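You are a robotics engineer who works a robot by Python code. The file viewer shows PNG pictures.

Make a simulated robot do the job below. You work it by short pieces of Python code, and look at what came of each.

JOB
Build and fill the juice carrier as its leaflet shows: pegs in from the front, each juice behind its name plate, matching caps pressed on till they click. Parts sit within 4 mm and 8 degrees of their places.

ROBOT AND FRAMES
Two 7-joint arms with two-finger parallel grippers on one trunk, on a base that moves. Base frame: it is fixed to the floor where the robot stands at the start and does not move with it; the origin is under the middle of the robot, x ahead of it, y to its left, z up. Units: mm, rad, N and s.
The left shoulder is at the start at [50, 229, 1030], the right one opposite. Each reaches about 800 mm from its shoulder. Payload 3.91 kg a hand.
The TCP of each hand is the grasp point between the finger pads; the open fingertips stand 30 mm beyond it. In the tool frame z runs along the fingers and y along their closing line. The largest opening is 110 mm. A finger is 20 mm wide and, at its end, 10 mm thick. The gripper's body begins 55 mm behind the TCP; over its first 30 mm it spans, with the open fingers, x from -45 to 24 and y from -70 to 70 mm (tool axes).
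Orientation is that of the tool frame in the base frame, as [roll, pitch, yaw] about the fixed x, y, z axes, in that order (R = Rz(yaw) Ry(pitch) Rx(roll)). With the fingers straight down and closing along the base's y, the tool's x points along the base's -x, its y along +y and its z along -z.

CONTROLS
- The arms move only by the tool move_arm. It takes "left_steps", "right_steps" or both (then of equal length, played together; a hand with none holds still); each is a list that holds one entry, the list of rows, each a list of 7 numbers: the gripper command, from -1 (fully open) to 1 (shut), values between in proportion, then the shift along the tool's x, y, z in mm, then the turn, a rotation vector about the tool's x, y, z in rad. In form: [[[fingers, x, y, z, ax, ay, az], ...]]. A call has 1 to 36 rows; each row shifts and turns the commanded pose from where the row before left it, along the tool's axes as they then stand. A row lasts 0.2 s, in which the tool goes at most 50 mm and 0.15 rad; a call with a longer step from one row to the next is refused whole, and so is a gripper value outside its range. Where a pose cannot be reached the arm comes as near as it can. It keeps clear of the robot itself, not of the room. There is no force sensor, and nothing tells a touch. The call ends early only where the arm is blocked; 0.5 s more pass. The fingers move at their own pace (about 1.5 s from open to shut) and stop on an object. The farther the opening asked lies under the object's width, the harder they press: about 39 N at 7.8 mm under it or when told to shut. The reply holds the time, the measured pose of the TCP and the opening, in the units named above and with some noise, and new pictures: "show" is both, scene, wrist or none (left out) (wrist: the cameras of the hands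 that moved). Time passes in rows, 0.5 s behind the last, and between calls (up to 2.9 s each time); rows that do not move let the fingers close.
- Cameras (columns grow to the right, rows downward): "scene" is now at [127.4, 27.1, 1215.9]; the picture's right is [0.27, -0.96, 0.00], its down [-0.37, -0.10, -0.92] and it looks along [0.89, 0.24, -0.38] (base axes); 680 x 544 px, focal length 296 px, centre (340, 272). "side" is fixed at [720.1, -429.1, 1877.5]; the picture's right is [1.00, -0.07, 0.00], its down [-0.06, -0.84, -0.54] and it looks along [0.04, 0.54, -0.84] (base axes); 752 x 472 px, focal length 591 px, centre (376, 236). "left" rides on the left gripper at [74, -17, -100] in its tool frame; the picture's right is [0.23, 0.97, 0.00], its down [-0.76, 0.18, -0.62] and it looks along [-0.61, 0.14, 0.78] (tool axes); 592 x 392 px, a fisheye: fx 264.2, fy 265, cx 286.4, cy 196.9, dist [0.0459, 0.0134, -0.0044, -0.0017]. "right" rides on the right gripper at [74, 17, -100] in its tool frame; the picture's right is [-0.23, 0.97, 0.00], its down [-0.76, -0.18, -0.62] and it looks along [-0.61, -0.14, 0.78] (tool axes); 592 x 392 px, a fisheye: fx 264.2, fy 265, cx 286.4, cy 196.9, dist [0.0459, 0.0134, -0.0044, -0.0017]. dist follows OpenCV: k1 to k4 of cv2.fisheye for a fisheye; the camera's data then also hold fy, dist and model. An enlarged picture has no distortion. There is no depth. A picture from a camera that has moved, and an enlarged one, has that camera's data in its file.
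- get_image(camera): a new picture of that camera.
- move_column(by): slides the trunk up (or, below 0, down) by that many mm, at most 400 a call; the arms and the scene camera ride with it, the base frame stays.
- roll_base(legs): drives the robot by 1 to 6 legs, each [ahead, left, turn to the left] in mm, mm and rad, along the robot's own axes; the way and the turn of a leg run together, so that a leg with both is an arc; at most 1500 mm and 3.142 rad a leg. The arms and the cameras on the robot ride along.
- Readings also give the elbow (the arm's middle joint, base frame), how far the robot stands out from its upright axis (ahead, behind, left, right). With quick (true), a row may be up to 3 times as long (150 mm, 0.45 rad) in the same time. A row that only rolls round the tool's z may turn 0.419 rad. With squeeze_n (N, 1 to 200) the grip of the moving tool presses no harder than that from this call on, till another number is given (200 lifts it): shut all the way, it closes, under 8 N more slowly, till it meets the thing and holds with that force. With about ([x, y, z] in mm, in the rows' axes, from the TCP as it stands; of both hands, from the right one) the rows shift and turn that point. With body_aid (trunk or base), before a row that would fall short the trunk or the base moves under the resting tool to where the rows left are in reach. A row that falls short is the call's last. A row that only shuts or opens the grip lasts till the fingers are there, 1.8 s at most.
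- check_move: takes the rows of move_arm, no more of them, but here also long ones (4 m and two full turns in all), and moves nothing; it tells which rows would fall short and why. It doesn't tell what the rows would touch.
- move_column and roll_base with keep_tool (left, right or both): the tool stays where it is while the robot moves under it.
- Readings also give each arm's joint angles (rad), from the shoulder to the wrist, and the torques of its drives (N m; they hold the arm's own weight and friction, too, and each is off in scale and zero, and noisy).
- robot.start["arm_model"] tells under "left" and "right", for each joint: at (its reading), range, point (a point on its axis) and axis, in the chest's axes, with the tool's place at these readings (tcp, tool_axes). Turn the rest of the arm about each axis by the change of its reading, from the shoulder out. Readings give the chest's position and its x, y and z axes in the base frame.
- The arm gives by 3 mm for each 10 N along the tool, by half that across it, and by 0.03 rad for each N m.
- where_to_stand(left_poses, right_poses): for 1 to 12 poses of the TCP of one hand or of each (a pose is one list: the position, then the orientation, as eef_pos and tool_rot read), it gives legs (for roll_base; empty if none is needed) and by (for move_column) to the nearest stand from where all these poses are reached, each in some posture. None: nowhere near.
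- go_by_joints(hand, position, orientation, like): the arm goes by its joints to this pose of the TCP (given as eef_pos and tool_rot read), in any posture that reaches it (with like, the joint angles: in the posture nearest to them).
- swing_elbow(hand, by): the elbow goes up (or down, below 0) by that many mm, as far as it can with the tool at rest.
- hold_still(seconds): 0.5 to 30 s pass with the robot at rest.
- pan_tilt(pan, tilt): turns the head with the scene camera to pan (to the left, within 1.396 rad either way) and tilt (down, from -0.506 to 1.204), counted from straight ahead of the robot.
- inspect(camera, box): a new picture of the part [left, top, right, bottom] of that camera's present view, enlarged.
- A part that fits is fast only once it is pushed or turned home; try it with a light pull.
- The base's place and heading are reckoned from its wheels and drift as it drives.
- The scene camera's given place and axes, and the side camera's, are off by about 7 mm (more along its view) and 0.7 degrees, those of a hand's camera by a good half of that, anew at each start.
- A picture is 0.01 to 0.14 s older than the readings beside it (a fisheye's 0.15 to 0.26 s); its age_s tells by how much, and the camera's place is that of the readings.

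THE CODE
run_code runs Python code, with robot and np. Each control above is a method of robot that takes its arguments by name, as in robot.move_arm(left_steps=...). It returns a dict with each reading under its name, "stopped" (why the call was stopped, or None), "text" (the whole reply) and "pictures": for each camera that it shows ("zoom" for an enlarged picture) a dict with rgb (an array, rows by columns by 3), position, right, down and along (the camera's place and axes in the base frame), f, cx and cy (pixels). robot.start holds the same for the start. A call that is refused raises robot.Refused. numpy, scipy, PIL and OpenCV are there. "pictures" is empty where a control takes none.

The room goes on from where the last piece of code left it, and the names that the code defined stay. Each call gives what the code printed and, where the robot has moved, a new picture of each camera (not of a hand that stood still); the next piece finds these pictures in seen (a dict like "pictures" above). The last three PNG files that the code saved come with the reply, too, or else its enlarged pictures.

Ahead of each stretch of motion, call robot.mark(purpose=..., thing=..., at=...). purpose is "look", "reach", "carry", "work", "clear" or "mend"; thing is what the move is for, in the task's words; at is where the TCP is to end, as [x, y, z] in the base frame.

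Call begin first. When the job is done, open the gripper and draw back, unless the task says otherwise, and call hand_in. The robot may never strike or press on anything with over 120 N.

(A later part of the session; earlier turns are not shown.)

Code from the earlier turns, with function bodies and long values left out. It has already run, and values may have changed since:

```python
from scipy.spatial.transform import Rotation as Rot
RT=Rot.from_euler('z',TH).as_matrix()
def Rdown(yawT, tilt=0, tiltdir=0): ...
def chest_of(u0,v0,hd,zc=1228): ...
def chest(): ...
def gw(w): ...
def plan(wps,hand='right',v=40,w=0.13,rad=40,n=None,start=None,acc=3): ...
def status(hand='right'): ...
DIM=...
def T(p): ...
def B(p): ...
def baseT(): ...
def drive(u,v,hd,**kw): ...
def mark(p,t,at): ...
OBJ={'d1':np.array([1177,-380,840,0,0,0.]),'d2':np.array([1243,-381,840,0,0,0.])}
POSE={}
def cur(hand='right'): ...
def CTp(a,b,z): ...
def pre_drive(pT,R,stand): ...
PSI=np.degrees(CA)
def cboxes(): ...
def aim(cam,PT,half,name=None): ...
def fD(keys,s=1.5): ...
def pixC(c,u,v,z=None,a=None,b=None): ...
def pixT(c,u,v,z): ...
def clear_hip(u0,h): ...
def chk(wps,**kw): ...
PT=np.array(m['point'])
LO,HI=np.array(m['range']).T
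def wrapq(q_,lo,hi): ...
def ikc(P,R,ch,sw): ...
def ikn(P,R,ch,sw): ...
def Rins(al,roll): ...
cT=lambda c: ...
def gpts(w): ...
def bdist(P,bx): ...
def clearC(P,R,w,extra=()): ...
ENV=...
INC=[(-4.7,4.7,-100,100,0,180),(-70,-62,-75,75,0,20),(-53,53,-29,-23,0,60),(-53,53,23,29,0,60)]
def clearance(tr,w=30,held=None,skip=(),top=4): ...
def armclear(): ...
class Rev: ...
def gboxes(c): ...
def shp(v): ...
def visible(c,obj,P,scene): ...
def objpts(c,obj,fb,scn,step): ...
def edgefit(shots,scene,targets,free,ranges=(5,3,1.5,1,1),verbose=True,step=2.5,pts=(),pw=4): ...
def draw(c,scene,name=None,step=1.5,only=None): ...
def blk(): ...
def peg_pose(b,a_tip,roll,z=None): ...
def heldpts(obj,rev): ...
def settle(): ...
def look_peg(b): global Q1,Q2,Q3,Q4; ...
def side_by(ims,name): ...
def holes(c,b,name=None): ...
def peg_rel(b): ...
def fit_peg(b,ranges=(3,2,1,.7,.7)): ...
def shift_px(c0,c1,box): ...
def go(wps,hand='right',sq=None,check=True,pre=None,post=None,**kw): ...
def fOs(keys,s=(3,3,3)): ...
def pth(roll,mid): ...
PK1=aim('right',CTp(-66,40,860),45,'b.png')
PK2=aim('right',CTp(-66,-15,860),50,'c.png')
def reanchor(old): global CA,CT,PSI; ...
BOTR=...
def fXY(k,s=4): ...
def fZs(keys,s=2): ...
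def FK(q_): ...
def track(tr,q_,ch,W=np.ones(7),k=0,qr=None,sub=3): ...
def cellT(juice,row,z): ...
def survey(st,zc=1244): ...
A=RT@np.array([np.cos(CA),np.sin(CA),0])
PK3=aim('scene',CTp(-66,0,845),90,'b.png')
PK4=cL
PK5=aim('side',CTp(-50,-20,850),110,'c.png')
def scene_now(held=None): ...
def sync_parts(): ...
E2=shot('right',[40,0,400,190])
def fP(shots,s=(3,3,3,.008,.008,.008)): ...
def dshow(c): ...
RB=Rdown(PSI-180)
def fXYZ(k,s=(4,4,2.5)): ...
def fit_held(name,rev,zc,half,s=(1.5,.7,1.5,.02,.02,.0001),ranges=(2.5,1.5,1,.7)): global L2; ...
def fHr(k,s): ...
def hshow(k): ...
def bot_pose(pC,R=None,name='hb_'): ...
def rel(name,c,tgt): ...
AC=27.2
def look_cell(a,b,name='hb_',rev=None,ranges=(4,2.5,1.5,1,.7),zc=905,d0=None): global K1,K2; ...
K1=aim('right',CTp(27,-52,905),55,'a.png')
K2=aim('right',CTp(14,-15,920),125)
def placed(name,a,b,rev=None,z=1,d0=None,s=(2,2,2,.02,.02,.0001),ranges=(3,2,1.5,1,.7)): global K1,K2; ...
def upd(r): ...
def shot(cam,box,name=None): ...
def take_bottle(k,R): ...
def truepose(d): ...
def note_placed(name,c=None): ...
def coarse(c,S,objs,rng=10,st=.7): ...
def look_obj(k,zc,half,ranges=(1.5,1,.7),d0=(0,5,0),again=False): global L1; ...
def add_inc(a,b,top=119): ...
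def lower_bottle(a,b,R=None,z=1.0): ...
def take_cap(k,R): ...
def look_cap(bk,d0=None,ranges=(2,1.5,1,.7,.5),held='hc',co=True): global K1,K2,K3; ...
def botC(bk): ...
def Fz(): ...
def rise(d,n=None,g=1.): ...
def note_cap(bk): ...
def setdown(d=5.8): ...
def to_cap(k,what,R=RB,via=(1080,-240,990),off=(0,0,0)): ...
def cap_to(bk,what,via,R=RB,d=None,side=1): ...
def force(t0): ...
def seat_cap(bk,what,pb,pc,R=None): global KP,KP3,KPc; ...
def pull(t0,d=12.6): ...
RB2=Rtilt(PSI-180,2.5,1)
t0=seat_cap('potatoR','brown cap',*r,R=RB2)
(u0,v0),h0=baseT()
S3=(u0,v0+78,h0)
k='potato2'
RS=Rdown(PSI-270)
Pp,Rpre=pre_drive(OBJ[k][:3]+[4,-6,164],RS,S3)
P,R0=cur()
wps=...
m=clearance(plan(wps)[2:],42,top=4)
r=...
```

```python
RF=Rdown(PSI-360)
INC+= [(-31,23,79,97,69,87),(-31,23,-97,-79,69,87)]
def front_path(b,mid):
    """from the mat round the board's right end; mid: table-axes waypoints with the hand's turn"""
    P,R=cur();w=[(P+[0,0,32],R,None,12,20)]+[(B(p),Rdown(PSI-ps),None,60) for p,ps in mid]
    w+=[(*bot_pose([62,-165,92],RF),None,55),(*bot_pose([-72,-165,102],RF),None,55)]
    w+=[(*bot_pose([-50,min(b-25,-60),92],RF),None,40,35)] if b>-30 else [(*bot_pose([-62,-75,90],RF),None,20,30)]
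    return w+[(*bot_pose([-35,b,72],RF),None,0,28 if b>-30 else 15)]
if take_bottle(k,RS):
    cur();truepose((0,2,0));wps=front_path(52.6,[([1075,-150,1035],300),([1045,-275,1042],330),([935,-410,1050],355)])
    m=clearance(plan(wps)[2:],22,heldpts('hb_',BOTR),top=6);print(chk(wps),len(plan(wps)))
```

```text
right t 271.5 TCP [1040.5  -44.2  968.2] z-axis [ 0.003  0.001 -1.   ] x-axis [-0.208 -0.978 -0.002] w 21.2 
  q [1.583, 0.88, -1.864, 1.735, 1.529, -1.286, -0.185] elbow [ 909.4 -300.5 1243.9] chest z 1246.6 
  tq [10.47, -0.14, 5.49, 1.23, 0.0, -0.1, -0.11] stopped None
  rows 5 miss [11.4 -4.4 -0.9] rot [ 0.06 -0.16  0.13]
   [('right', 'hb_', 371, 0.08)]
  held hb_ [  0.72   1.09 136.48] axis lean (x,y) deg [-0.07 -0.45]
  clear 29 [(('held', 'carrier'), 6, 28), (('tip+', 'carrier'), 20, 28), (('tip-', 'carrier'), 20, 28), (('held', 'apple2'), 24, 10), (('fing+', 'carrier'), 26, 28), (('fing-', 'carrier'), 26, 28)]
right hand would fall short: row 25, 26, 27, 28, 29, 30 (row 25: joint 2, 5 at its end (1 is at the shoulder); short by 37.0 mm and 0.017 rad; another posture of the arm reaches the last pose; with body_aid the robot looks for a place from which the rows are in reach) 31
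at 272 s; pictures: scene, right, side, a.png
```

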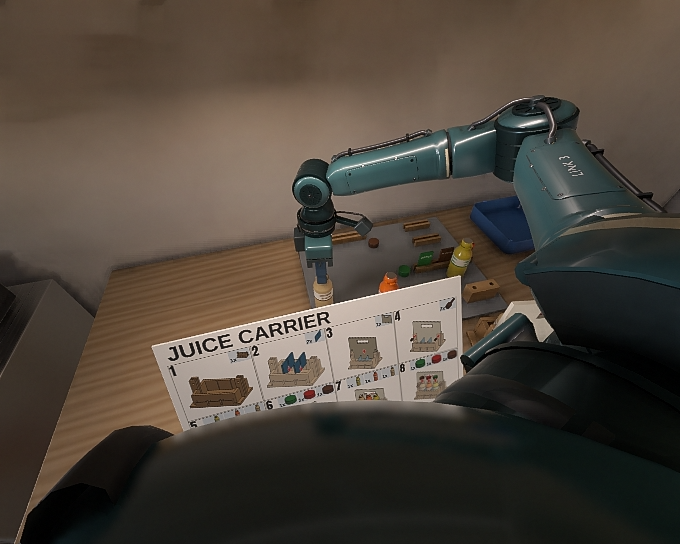

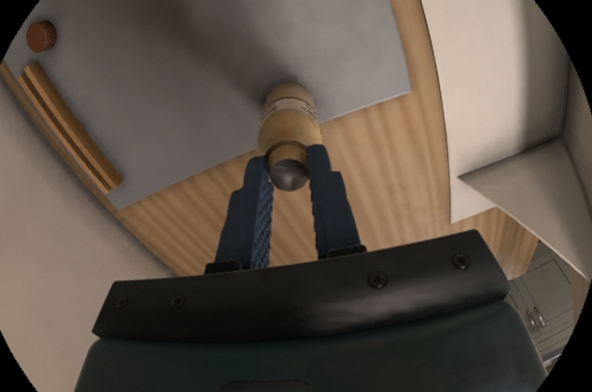

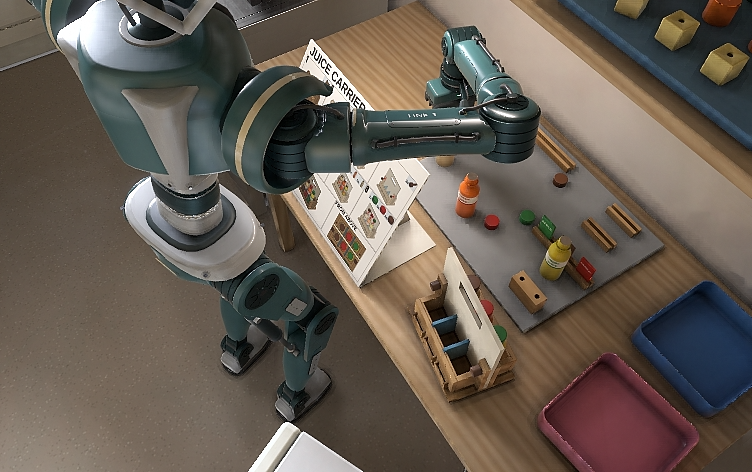

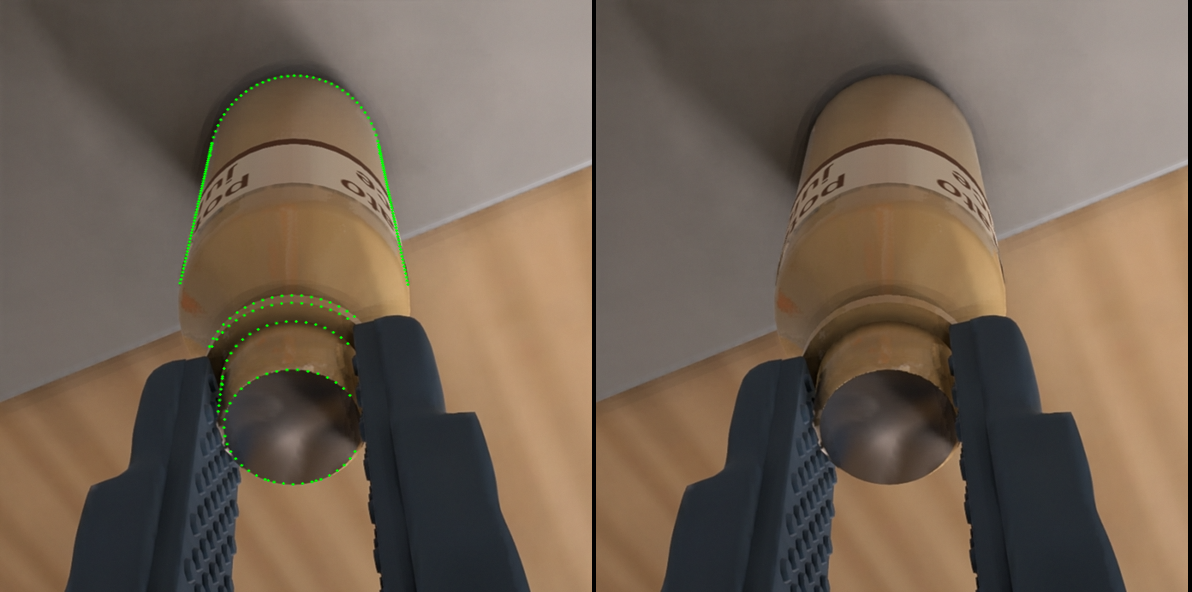

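```python
tr=plan(wps);ch=chest()
def marg(P,R,ch,sws=(45,60,75,90,105,120,135,150)):
    s=[]
    for sw in sws:
        o=[x for x in ikc(P,R,ch,np.radians(sw)) if x[0][5]<0 and x[0][0]>0]
        if o:
            x=max(o,key=lambda x:x[2]);j=int(np.argmin(np.minimum(x[0]-LO,HI-x[0])))+1;s.append(f'{sw}:{x[2]:.2f}(q{j})')
    return ' '.join(s)
for i in range(14,31,2): print(i,T(tr[i][0]),marg(tr[i][0],tr[i][1],ch))
for st in [(545,60,10),(535,75,12),(500,30,10),(480,10,5)]:
    c_=chest_of(*st,1245);print(st,T(c_[0]+c_[1]@PT[1]),round(clear_hip(st[0],st[2])))
    for i in (20,22,24,26,30): print('  ',i,marg(tr[i][0],tr[i][1],c_))
```

```text
14 [ 939.  -408.2 1049.8] 45:-0.17(q6) 60:0.03(q6) 75:0.23(q6) 90:0.45(q6) 105:0.61(q2) 120:0.52(q2) 135:0.39(q2) 150:0.26(q2)
16 [ 896.8 -475.  1053.1] 45:-0.15(q6) 60:0.04(q6) 75:0.24(q6) 90:0.44(q6) 105:0.47(q2) 120:0.42(q2) 135:0.35(q2) 150:0.26(q2)
18 [ 856.8 -543.1 1056.4] 45:-0.11(q6) 60:0.06(q6) 75:0.25(q6) 90:0.40(q2) 105:0.39(q2) 120:0.36(q2) 135:0.33(q2) 150:0.28(q2)
20 [ 791.9 -579.9 1061.6] 45:-0.11(q6) 60:0.06(q6) 75:0.24(q6) 90:0.25(q2) 105:0.24(q2) 120:0.23(q2) 135:0.23(q2) 150:0.22(q2)
22 [ 719.2 -554.5 1066.4] 45:-0.18(q6) 60:0.01(q6) 75:0.01(q2) 90:-0.00(q2) 105:-0.00(q2) 120:0.00(q2) 135:0.01(q2) 150:0.03(q2)
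24 [ 730.6 -489.2 1061.3] 45:-0.23(q6) 60:-0.04(q2) 75:-0.05(q2) 90:-0.05(q2) 105:-0.05(q2) 120:-0.05(q2) 135:-0.05(q2) 150:-0.04(q2)
26 [ 753.  -433.1 1053. ] 45:-0.26(q6) 60:-0.03(q6) 75:-0.02(q2) 90:-0.01(q2) 105:-0.01(q2) 120:-0.02(q2) 135:-0.03(q2) 150:-0.04(q2)
28 [ 771.5 -381.8 1043.5] 45:-0.27(q6) 60:-0.03(q6) 75:0.04(q2) 90:0.06(q2) 105:0.07(q2) 120:0.06(q2) 135:0.03(q2) 150:-0.01(q2)
30 [ 780.7 -356.1 1038.7] 45:-0.27(q6) 60:-0.03(q6) 75:0.08(q4) 90:0.08(q4) 105:0.08(q4) 120:0.08(q4) 135:0.07(q2) 150:0.01(q2)
(545, 60, 10) [ 634.  -156.8 1245. ] 635
   20 45:-0.12(q6) 60:0.05(q6) 75:0.24(q6) 90:0.39(q2) 105:0.37(q2) 120:0.35(q2) 135:0.31(q2) 150:0.27(q2)
   22 45:-0.18(q6) 60:0.01(q6) 75:0.15(q2) 90:0.14(q2) 105:0.13(q2) 120:0.12(q2) 135:0.11(q2) 150:0.10(q2)
   24 45:-0.24(q6) 60:-0.02(q6) 75:0.09(q2) 90:0.09(q2) 105:0.08(q2) 120:0.07(q2) 135:0.04(q2) 150:0.02(q2)
   26 45:-0.26(q6) 60:-0.04(q6) 75:0.12(q2) 90:0.14(q2) 105:0.13(q2) 120:0.10(q2) 135:0.06(q2) 150:0.01(q2)
   30 45:-0.27(q6) 60:-0.04(q6) 75:0.07(q4) 90:0.07(q4) 105:0.07(q4) 120:0.07(q4) 135:0.07(q4) 150:0.06(q2)
(535, 75, 12) [ 631.5 -138.6 1245. ] 630
   20 45:-0.09(q6) 60:0.07(q6) 75:0.25(q6) 90:0.39(q2) 105:0.38(q2) 120:0.36(q2) 135:0.33(q2) 150:0.29(q2)
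   22 45:-0.16(q6) 60:0.02(q6) 75:0.15(q2) 90:0.14(q2) 105:0.13(q2) 120:0.13(q2) 135:0.12(q2) 150:0.12(q2)
   24 45:-0.22(q6) 60:-0.01(q6) 75:0.09(q2) 90:0.08(q2) 105:0.08(q2) 120:0.07(q2) 135:0.05(q2) 150:0.03(q2)
   26 45:-0.25(q6) 60:-0.03(q6) 75:0.11(q2) 90:0.12(q2) 105:0.11(q2) 120:0.09(q2) 135:0.06(q2) 150:0.02(q2)
   30 45:-0.26(q6) 60:-0.03(q6) 75:0.13(q4) 90:0.13(q4) 105:0.13(q4) 120:0.13(q4) 135:0.13(q4) 150:0.06(q2)
(500, 30, 10) [ 589.  -186.8 1245. ] 590
   20 45:-0.13(q6) 60:0.04(q6) 75:0.23(q6) 90:0.43(q6) 105:0.46(q2) 120:0.42(q2) 135:0.35(q2) 150:0.28(q2)
   22 45:-0.20(q6) 60:-0.00(q6) 75:0.21(q6) 90:0.24(q2) 105:0.22(q2) 120:0.19(q2) 135:0.16(q2) 150:0.12(q2)
   24 45:-0.25(q6) 60:-0.03(q6) 75:0.20(q6) 90:0.23(q2) 105:0.21(q2) 120:0.17(q2) 135:0.12(q2) 150:0.06(q2)
   26 45:-0.27(q6) 60:-0.04(q6) 75:0.20(q6) 90:0.25(q4) 105:0.25(q4) 120:0.24(q2) 135:0.16(q2) 150:0.06(q2)
   30 45:-0.27(q6) 60:-0.04(q6) 75:0.10(q4) 90:0.10(q4) 105:0.10(q4) 120:0.10(q4) 135:0.10(q4) 150:0.10(q4)
(480, 10, 5) [ 549.8 -213.8 1245. ] 557
   20 45:-0.14(q6) 60:0.04(q6) 75:0.23(q6) 90:0.43(q6) 105:0.62(q6) 120:0.54(q2) 135:0.42(q2) 150:-0.17(q1)
   22 45:-0.21(q6) 60:-0.01(q6) 75:0.20(q6) 90:0.42(q6) 105:0.40(q2) 120:0.34(q2) 135:0.26(q2) 150:0.16(q2)
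   24 45:-0.26(q6) 60:-0.04(q6) 75:0.19(q6) 90:0.37(q4) 105:0.37(q4) 120:0.34(q2) 135:0.23(q2) 150:0.11(q2)
   26 45:-0.27(q6) 60:-0.04(q6) 75:0.20(q6) 90:0.26(q4) 105:0.26(q4) 120:0.26(q4) 135:0.26(q4) 150:0.12(q2)
   30 45:-0.26(q6) 60:-0.04(q3) 75:0.16(q3) 90:0.16(q4) 105:0.16(q4) 120:0.16(q4) 135:0.16(q4) 150:-0.09(q3)
at 272 s; pictures: none, as the robot has not moved
```

```python
P,R=cur();mark('carry','potato juice bottle',cellT('potato','front',967))
go([(P+[0,0,30],R,None,12,20),(P+[0,0,66]+RT@[22,-12,0],Rdown(PSI-280),None)])
r=drive(541,70,10);status();armclear()
cur();truepose((0,2,0));wps=front_path(52.6,[([1060,-255,1040],322),([935,-410,1050],355)])[1:]
m=clearance(plan(wps),22,heldpts('hb_',BOTR),top=6);print(chk(wps),len(plan(wps)))
```

```text
right t 273.5 TCP [1059.8  -54.5 1035.8] z-axis [-0.003 -0.005 -1.   ] x-axis [-0.378 -0.926  0.005] w 21.2 
  q [1.703, 0.901, -1.817, 1.688, 1.639, -1.428, -0.094] elbow [ 907.6 -308.5 1269.9] chest z 1246.8 
  tq [11.44, -0.38, 6.3, 1.0, -0.07, -0.19, -0.1] stopped None
  rows 5 miss [-2.7 -0.4  1.6] rot [-0.27  0.17 -0.07]
base (array([540.8,  67.7]), np.float64(10.38)) ep 14 None
right t 274.8 TCP [1062.3 -106.7 1035.3] z-axis [-0.006 -0.004 -1.   ] x-axis [-0.499 -0.867  0.007] w 21.2 
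  q [1.703, 0.902, -1.817, 1.688, 1.639, -1.428, -0.096] elbow [ 874.9 -338.  1267.8] chest z 1246.3 
  tq [11.11, -1.29, 6.45, 0.7, 0.09, -0.16, -0.12] stopped None
  forearm [('shelf', 96), ('leaflet5', 143)]  upper [('shelf', 84), ('leaflet5', 126)]
  clear 27 [(('held', 'carrier'), 6, 26), (('tip+', 'carrier'), 20, 26), (('tip-', 'carrier'), 20, 26), (('fing+', 'carrier'), 26, 26), (('fing-', 'carrier'), 26, 26), (('held', 'apple2'), 27, 8)]
every row is in reach 27
at 275 s; pictures: scene, right, left, side
```

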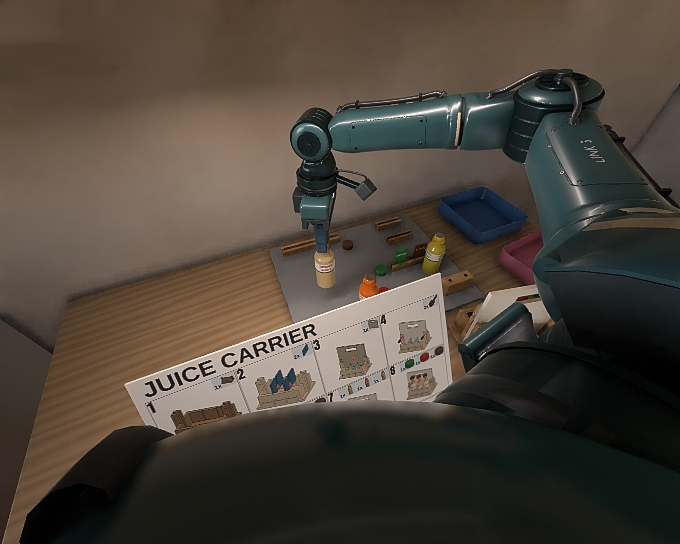

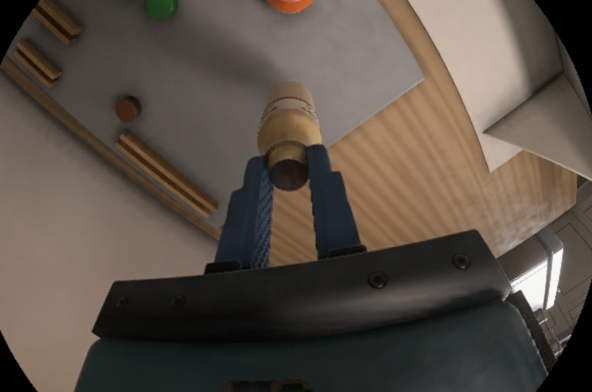

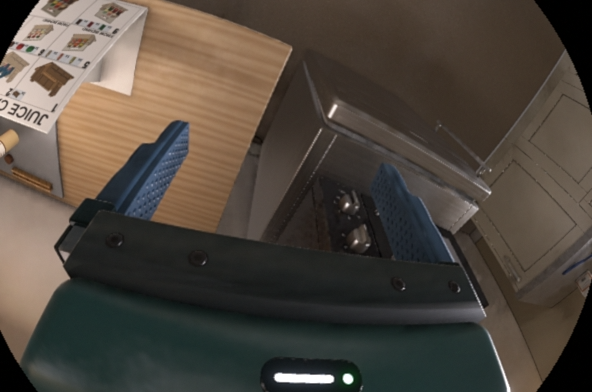

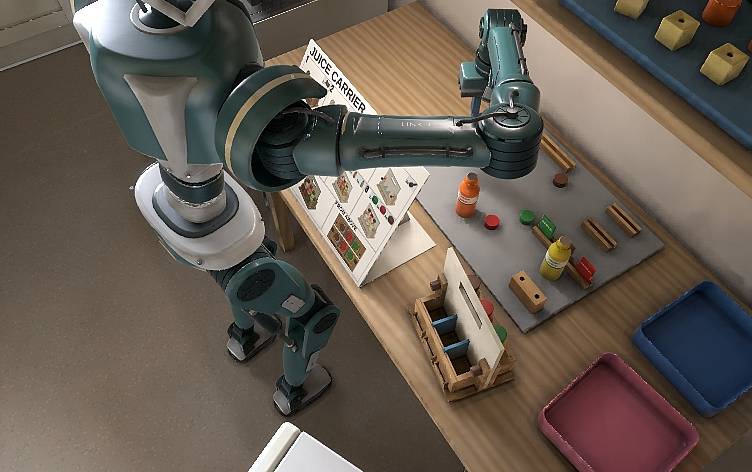

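```python
w1=wps[:-2]+[(*bot_pose([-68,-95,100],RF),None,0,35)]
def look_front(a=-27,b=0,held=('hb_',BOTR),d0=None,rng=12):
    global K1,K2
    settle();K2=aim('right',CTp(a,b,905),125);S=scene_now(held);tg=['C','D1','D2','BD'];g=fP([K2],(5,5,4,.004,.004,.01));d0=np.zeros(6) if d0 is None else d0.copy();g[1](d0)
    s=coarse(K2,S,tg,rng,1);g[1](d0-np.r_[RT@s,0,0,0]);edgefit([K2],S,tg,[g],ranges=(3,2,1.5,1),step=3);dshow(K2);POSE['right']=K2['tcp'];side_by([draw(K2,S,only=tg),K2['rgb']],'a.png')
if go(w1,w=.14): armclear();look_front(-30,-20)
```

```text
right t 279.3 TCP [ 717.4 -495.7 1068. ] z-axis [-0.003 -0.012 -1.   ] x-axis [-0.978  0.209  0.   ] w 21.2 
  q [1.703, 2.491, -1.541, 2.026, 1.513, -1.714, -0.079] elbow [ 438.2 -392.1 1218.3] chest z 1246.4 
  tq [-6.68, -1.91, 6.06, 0.99, 0.08, -0.2, -0.14] stopped None
  rows 21 miss [ 0.1 -2.3  1.3] rot [-0.23  0.13  0.11]
  forearm [('shelf', 178), ('board', 207)]  upper [('leaflet5', 192), ('leaflet4', 206)]
   [('right', 'C', 477, 0.33), ('right', 'D1', 99, 0.14), ('right', 'D2', 112, 0.22), ('right', 'BD', 278, 0.22)]
  true-read [ 1.4  1.1 -0.2] [ 0.12 -0.05  0.27] true TCP [ 718.9 -495.1 1067.7]
at 280 s; pictures: scene, right, side, a.png
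```

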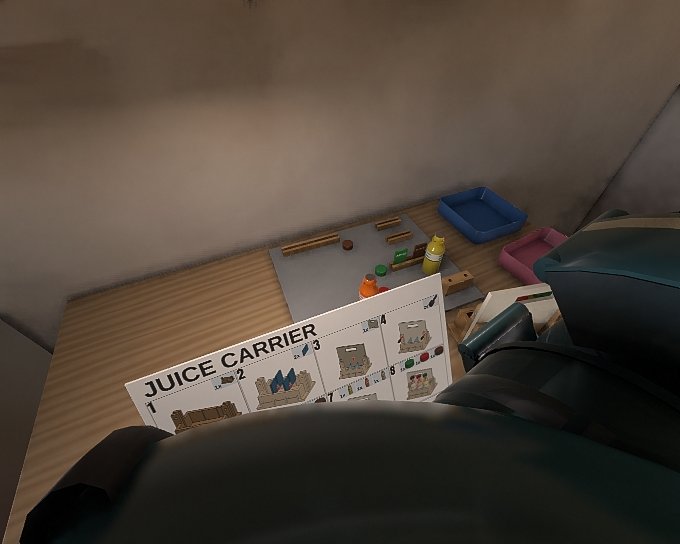

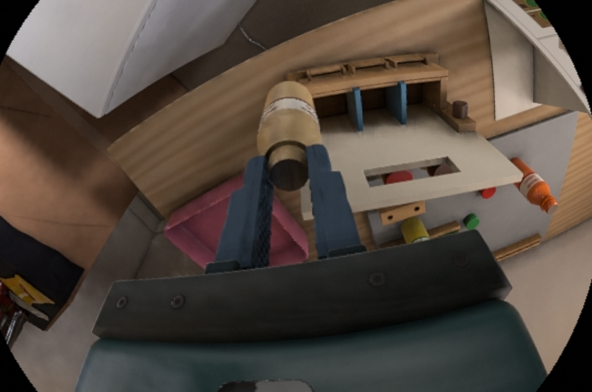

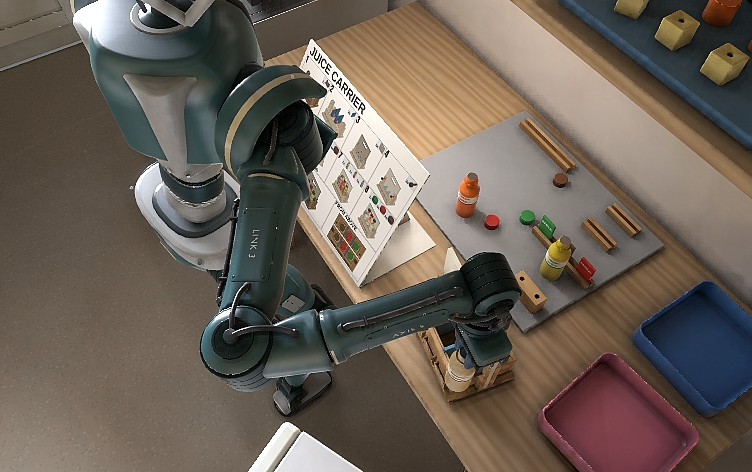

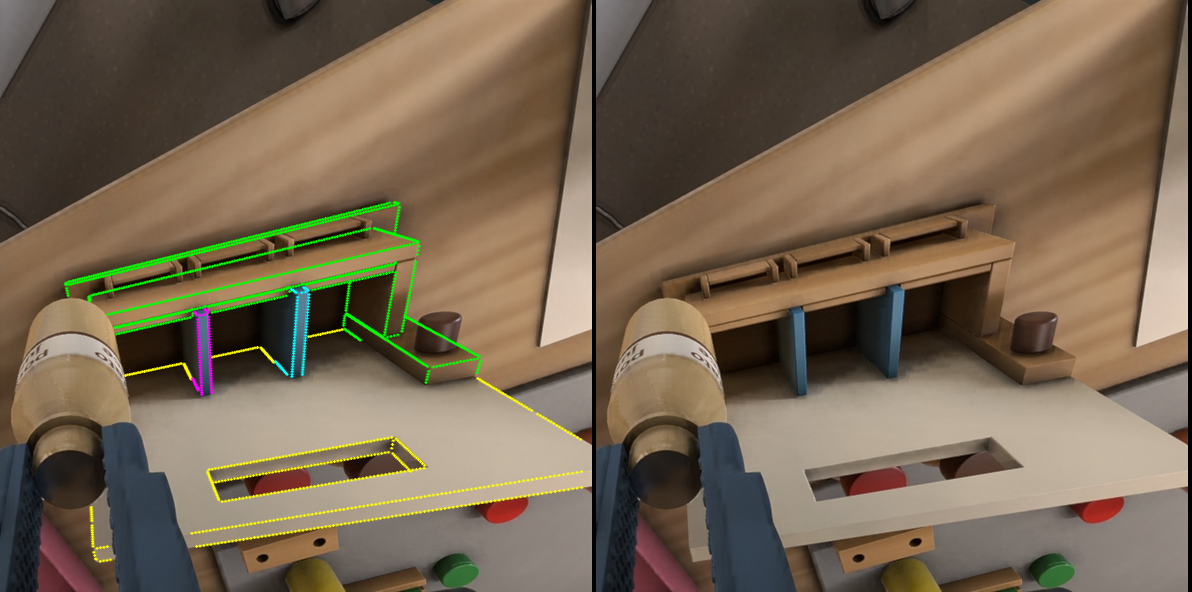

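```python
PK6=aim('right',CTp(-64,0,850),75);PK6w=K2;TRUE=K2['tcp']
S=scene_now();Sc={k:S[k] for k in('C','BD','D1','D2')}
def fcam(shots,s=(3,3,3,.004,.004,.004)):
    """own pose correction for these pictures, any camera"""
    o=[{k:np.array(c[k]) for k in('position','right','down','along')} for c in shots];st=[np.zeros(6)];piv=B(CTp(0,0,880))
    def se(v):
        st[0]=v;Q=Rot.from_rotvec(v[3:]).as_matrix()
        for c,oo in zip(shots,o):
            c['position']=piv+v[:3]+Q@(oo['position']-piv)
            for k in('right','down','along'): c[k]=Q@oo[k]
    return (lambda:st[0],se,s)
fP([PK6])[1](K2['_d'].copy())
for grp in ([PK3,PK4],[PK5],[PK1,PK2]):
    print(np.round(edgefit(grp,Sc,list(Sc),[fcam(grp)],ranges=(4,2.5,1.5,1),step=3),3))
for nm,c,uv,kw in [('cheek1 top front L',PK3,(92,350),{}),]: pass
print('lip bottom L',pixC(PK3,113,412,z=0),'cheek out',pixC(PK3,100,417,z=0),'cheek R',pixC(PK3,247,357,z=0),pixC(PK3,237,361,z=0),'p2',pixC(PK3,270,347,z=0),pixC(PK3,412,290,z=0),'p3',pixC(PK3,435,280,z=0),pixC(PK3,570,224,z=0))
print('cheek top',pixC(PK3,103,366,a=-70),pixC(PK3,100,341,a=-62),'lip top',pixC(PK3,119,372,a=-70))
side_by([draw(PK3,Sc),draw(PK6,Sc)],'a.png');side_by([PK3['rgb'],PK6['rgb']],'b.png')
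```

```text
[('scene', 'C', 454, 0.25), ('scene', 'BD', 32, 0.35), ('scene', 'D1', 86, 0.3), ('scene', 'D2', 108, 0.35), ('scene', 'C', 659, 0.28), ('scene', 'BD', 323, 0.18), ('scene', 'D1', 111, 0.3), ('scene', 'D2', 108, 0.3)]
[-0.059  0.527 -0.832  0.001 -0.003 -0.001]
   [('side', 'C', 313, 0.4), ('side', 'BD', 49, 0.22), ('side', 'D1', 113, 0.37), ('side', 'D2', 30, 0.25)]
[-2.046  2.455 -0.163  0.001 -0.     0.   ]
   [('right', 'C', 252, 0.19), ('right', 'BD', 19, 0.54), ('right', 'D2', 52, 0.23), ('right', 'C', 493, 0.42), ('right', 'BD', 65, 0.27), ('right', 'D1', 113, 0.3), ('right', 'D2', 106, 0.17)]
[ 0.302  0.898 -1.324 -0.002 -0.001 -0.01 ]
lip bottom L [-70.67  71.26   0.  ] cheek out [-70.56  75.1    0.  ] cheek R [-70.78  30.41   0.  ] [-70.74  33.49   0.  ] p2 [-70.65  23.16   0.  ] [-71.14 -21.69   0.  ] p3 [-71.   -29.25   0.  ] [-70.96 -74.07   0.  ]
cheek top [-70.    75.62  22.  ] [-62.    71.83  20.7 ] lip top [-70.    70.45  16.32]
at 280 s; pictures: a.png, b.png
```

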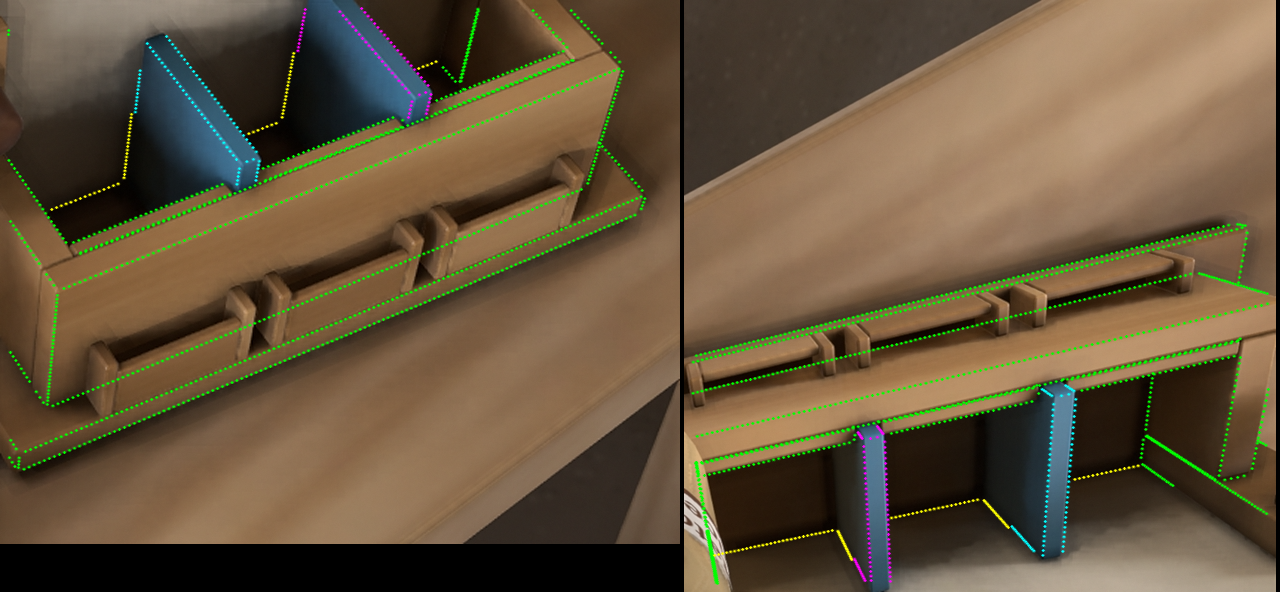

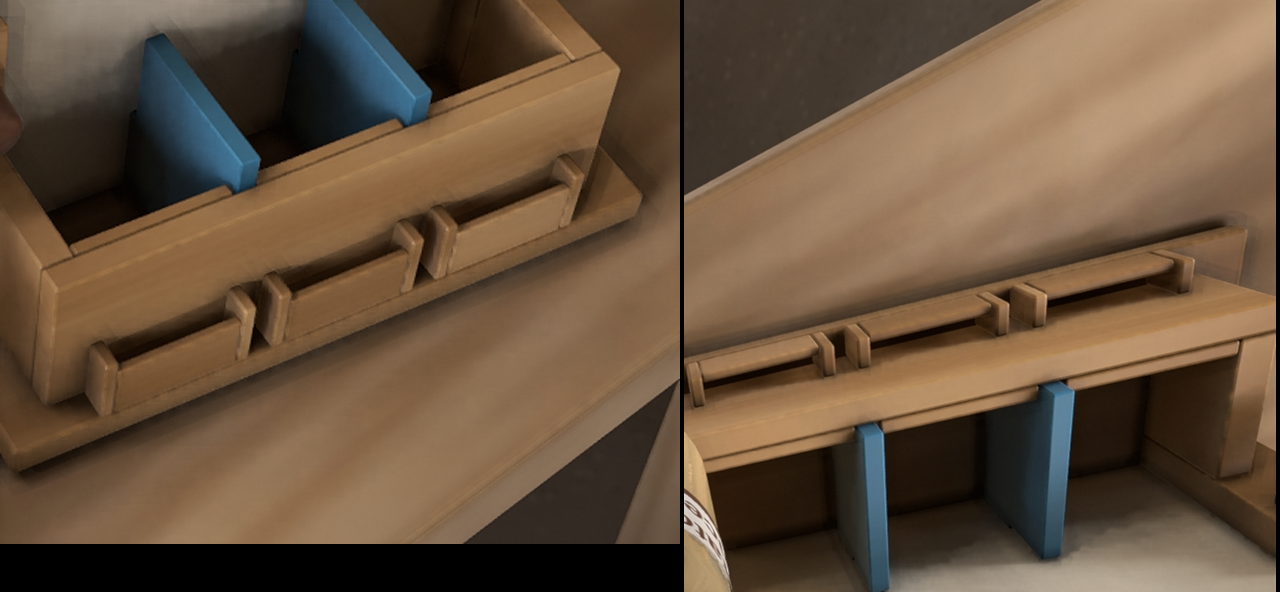

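```python
DIM.update(pp=52.3,pw=19.3,po=22.5,pa=70.8,pg=67.5,pH=21.5,pL=16.5)
cboxes0=cboxes
def pockets():
    d=type('D',(),DIM);L=[]
    for b in (-d.pp,0,d.pp): L+=[(-d.pa,-d.Af,b+d.pw,b+d.po,0,d.pH),(-d.pa,-d.Af,b-d.po,b-d.pw,0,d.pH),(-d.pa,-d.pg,b-d.pw,b+d.pw,0,d.pL)]
    return L
def cboxes(): return cboxes0()+pockets()
S=scene_now();Sc={k:S[k] for k in('C','BD','D1','D2')};keys=['pp','pw','po','pa','pg','pH','pL','Df']
d=edgefit([PK1,PK2,PK3,PK5,PK6],Sc,['C'],[fD(keys,1),fcam([PK1,PK2],(1,1,1,.002,.002,.002)),fcam([PK3],(1,1,1,.002,.002,.002)),fcam([PK5],(1,1,1,.002,.002,.002)),fcam([PK6],(1,1,1,.002,.002,.002))],ranges=(1.2,.8,.6),step=1.5)
print({k:round(DIM[k],2) for k in keys})
side_by([draw(PK3,Sc,only=['C']),draw(PK6,Sc,only=['C'])],'a.png');side_by([draw(PK1,Sc,only=['C']),draw(PK5,Sc,only=['C'])],'b.png')
```

```text
[('right', 'C', 732, 0.15), ('right', 'C', 1399, 0.33), ('scene', 'C', 1258, 0.19), ('side', 'C', 880, 0.28), ('right', 'C', 1335, 0.21)]
{'pp': 52.47, 'pw': 19.37, 'po': 22.38, 'pa': 70.72, 'pg': 68.55, 'pH': 21.32, 'pL': 18.15, 'Df': 71.47}
at 280 s; pictures: a.png, b.png
```

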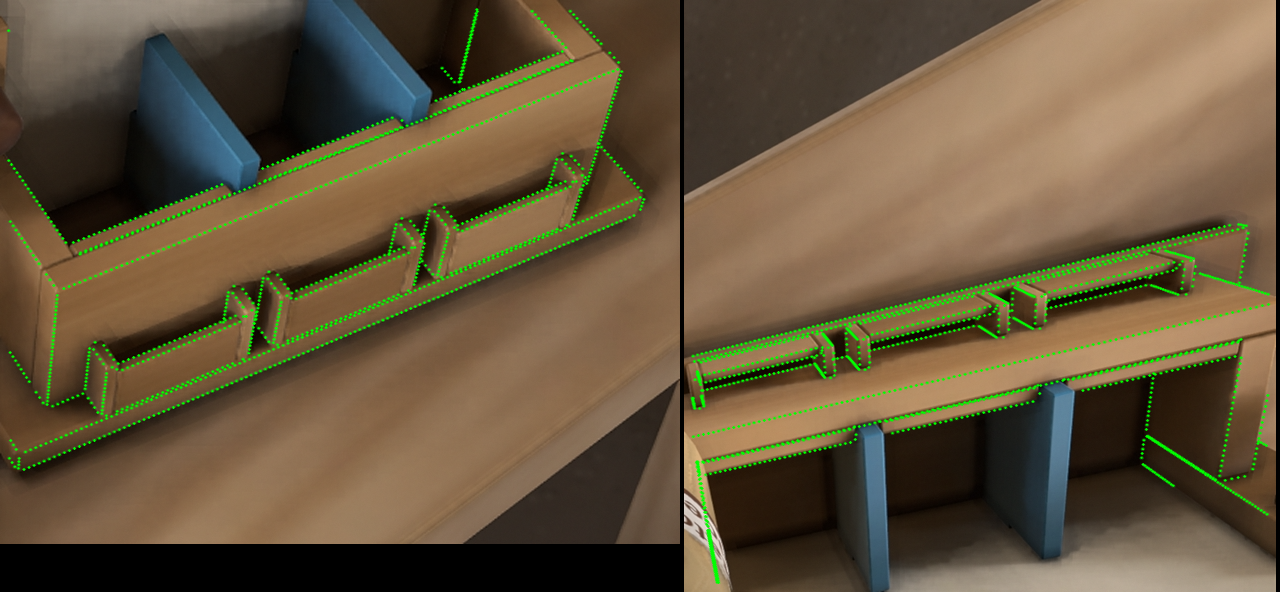

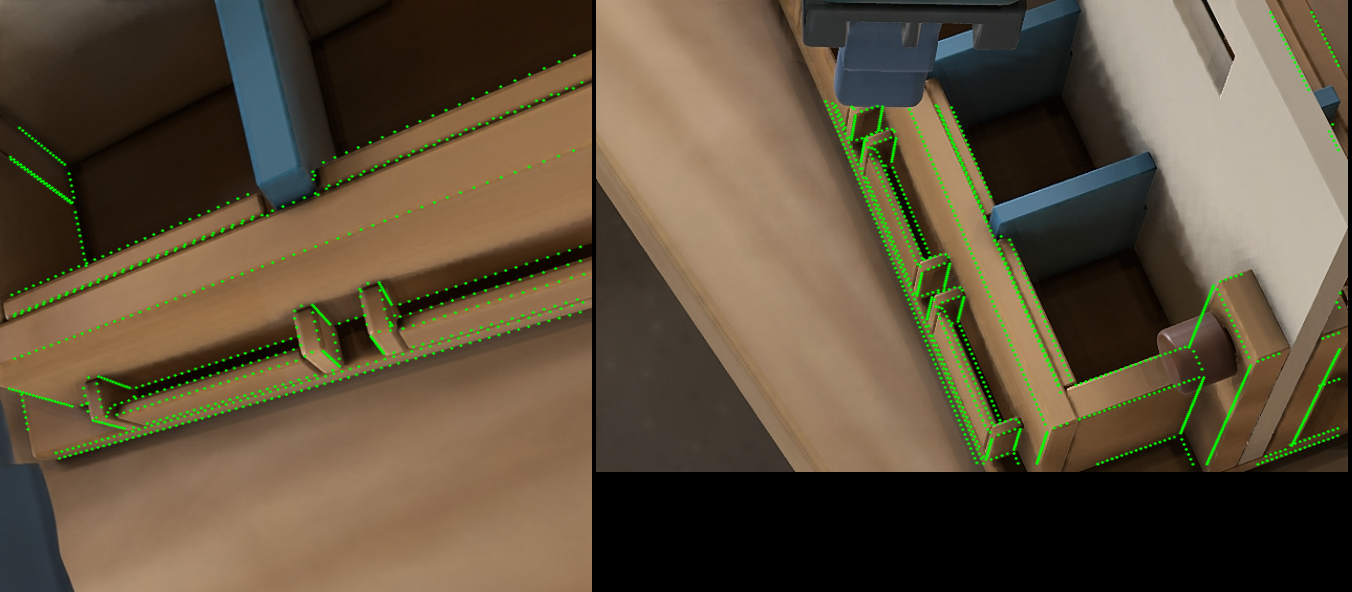

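```python
POSE['right']=TRUE;DF=PK6w['_d'].copy();CELL={'potato':52.5,'carrot':0.,'apple':-52.5}
wps=[(*bot_pose([-44,-10,86],RF),None,40,35),(*bot_pose([-34,52.5,72],RF),None,0,28)]
m=clearance(plan(wps),22,heldpts('hb_',BOTR),top=3)
if m>4 and go(wps): armclear();look_cell(-AC,52.5,d0=DF)
```

```text
clear 7 [(('held', 'carrier'), 6, 6), (('tip+', 'carrier'), 19, 6), (('tip-', 'carrier'), 19, 6)]
right t 281.7 TCP [ 782.7 -356.8 1037. ] z-axis [-0.001 -0.007 -1.   ] x-axis [-0.976  0.217 -0.001] w 21.2 
  q [1.71, 2.299, -1.717, 2.398, 1.473, -1.613, 0.506] elbow [ 487.1 -423.9 1219.2] chest z 1247.6 
  tq [-3.7, -2.17, 4.7, 1.75, 0.13, 0.0, -0.18] stopped None
  rows 7 miss [ 1.1 -0.4 -1.7] rot [ 0.06  0.01 -0.38]
  forearm [('leaflet5', 156), ('shelf', 162)]  upper [('leaflet5', 193), ('leaflet4', 207)]
   [('right', 'C', 409, 0.24), ('right', 'D2', 56, 0.1), ('right', 'BD', 29, 0.33), ('right', 'hb_', 437, 0.07), ('right', 'C', 814, 0.39), ('right', 'D1', 93, 0.47), ('right', 'D2', 56, 0.21), ('right', 'BD', 223, 0.13), ('right', 'hb_', 474, 0.13)]
  true-read [ 0.3  1.1 -0.6] [0.21 0.02 0.22] true TCP [ 783.2 -356.  1036.5]
  held hb_ [  1.11   1.2  136.25] axis lean (x,y) deg [-0.2  -0.46]
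  in carrier [-33.18  54.07  70.05] err [-5.98  1.57] lean (a,b) deg [ 0.21 -0.29]
at 282 s; pictures: scene, right, side, a.png, b.png
```

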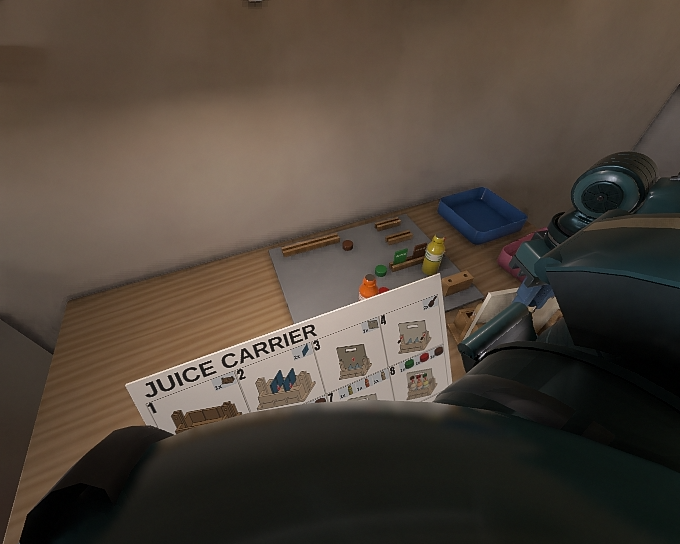

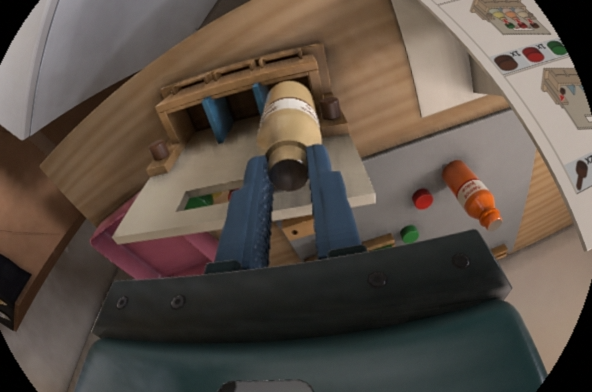

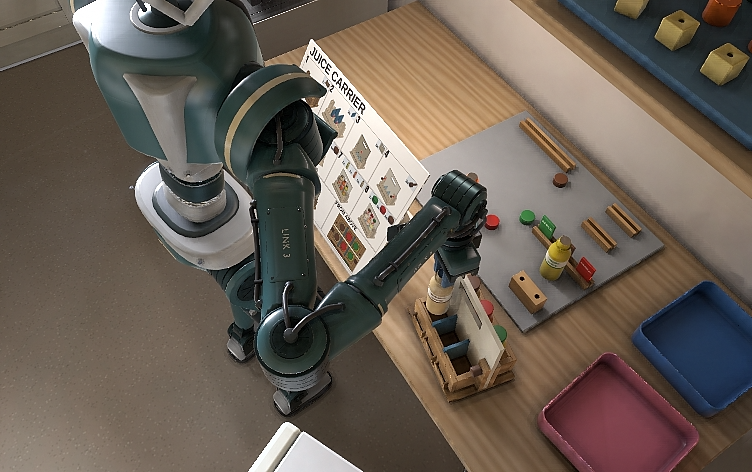

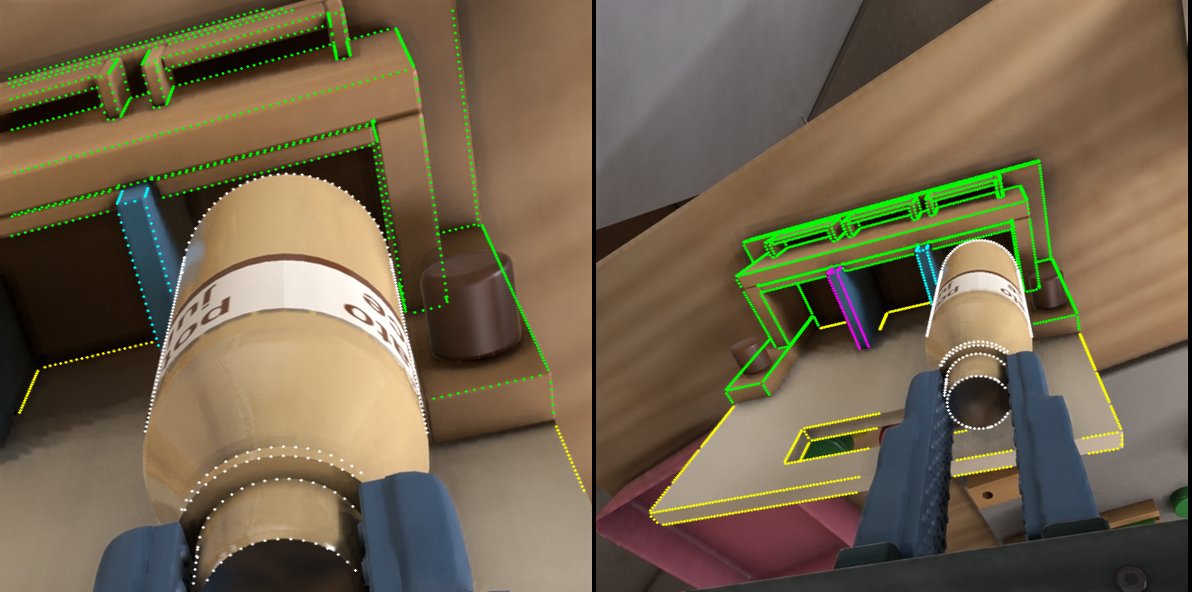

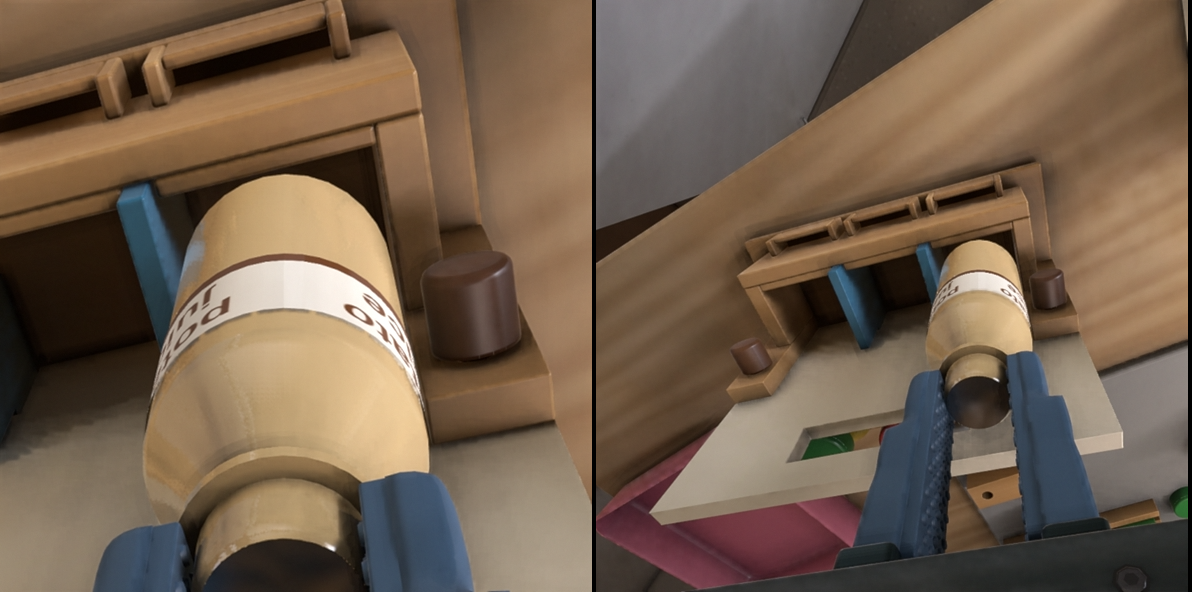

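```python
lower_bottle(-AC-.2,52.6,RF,z=1.3)
```

```text
right t 284.5 TCP [ 785.4 -359.3  969.7] z-axis [ 0.003 -0.017 -1.   ] x-axis [-0.976  0.219 -0.007] w 21.2 
  q [1.688, 2.258, -1.981, 2.346, 1.274, -1.398, 0.532] elbow [ 498.4 -424.7 1215.7] chest z 1243.9 
  tq [-3.88, -1.8, 4.68, 2.76, -0.03, -0.05, -0.11] stopped None
  rows 10 miss [-2.8 -1.5  1.9] rot [-0.46 -0.09 -0.51]
   [('right', 'C', 427, 0.23), ('right', 'D2', 66, 0.1), ('right', 'BD', 14, 0.19), ('right', 'hb_', 401, 0.07), ('right', 'C', 820, 0.39), ('right', 'D1', 89, 0.58), ('right', 'D2', 61, 0.38), ('right', 'BD', 93, 0.2), ('right', 'hb_', 404, 0.18)]
  true-read [ 1.4  1.9 -2.6] [0.17 0.   0.46] true TCP [ 786.8 -357.4  967.2]
  held hb_ [  1.22   1.19 136.05] axis lean (x,y) deg [-0.22 -0.47]
  in carrier [-28.59  52.08   0.91] err [-1.19 -0.52] lean (a,b) deg [-0.12  0.27]
at 285 s; pictures: scene, right, side, a.png, b.png
```

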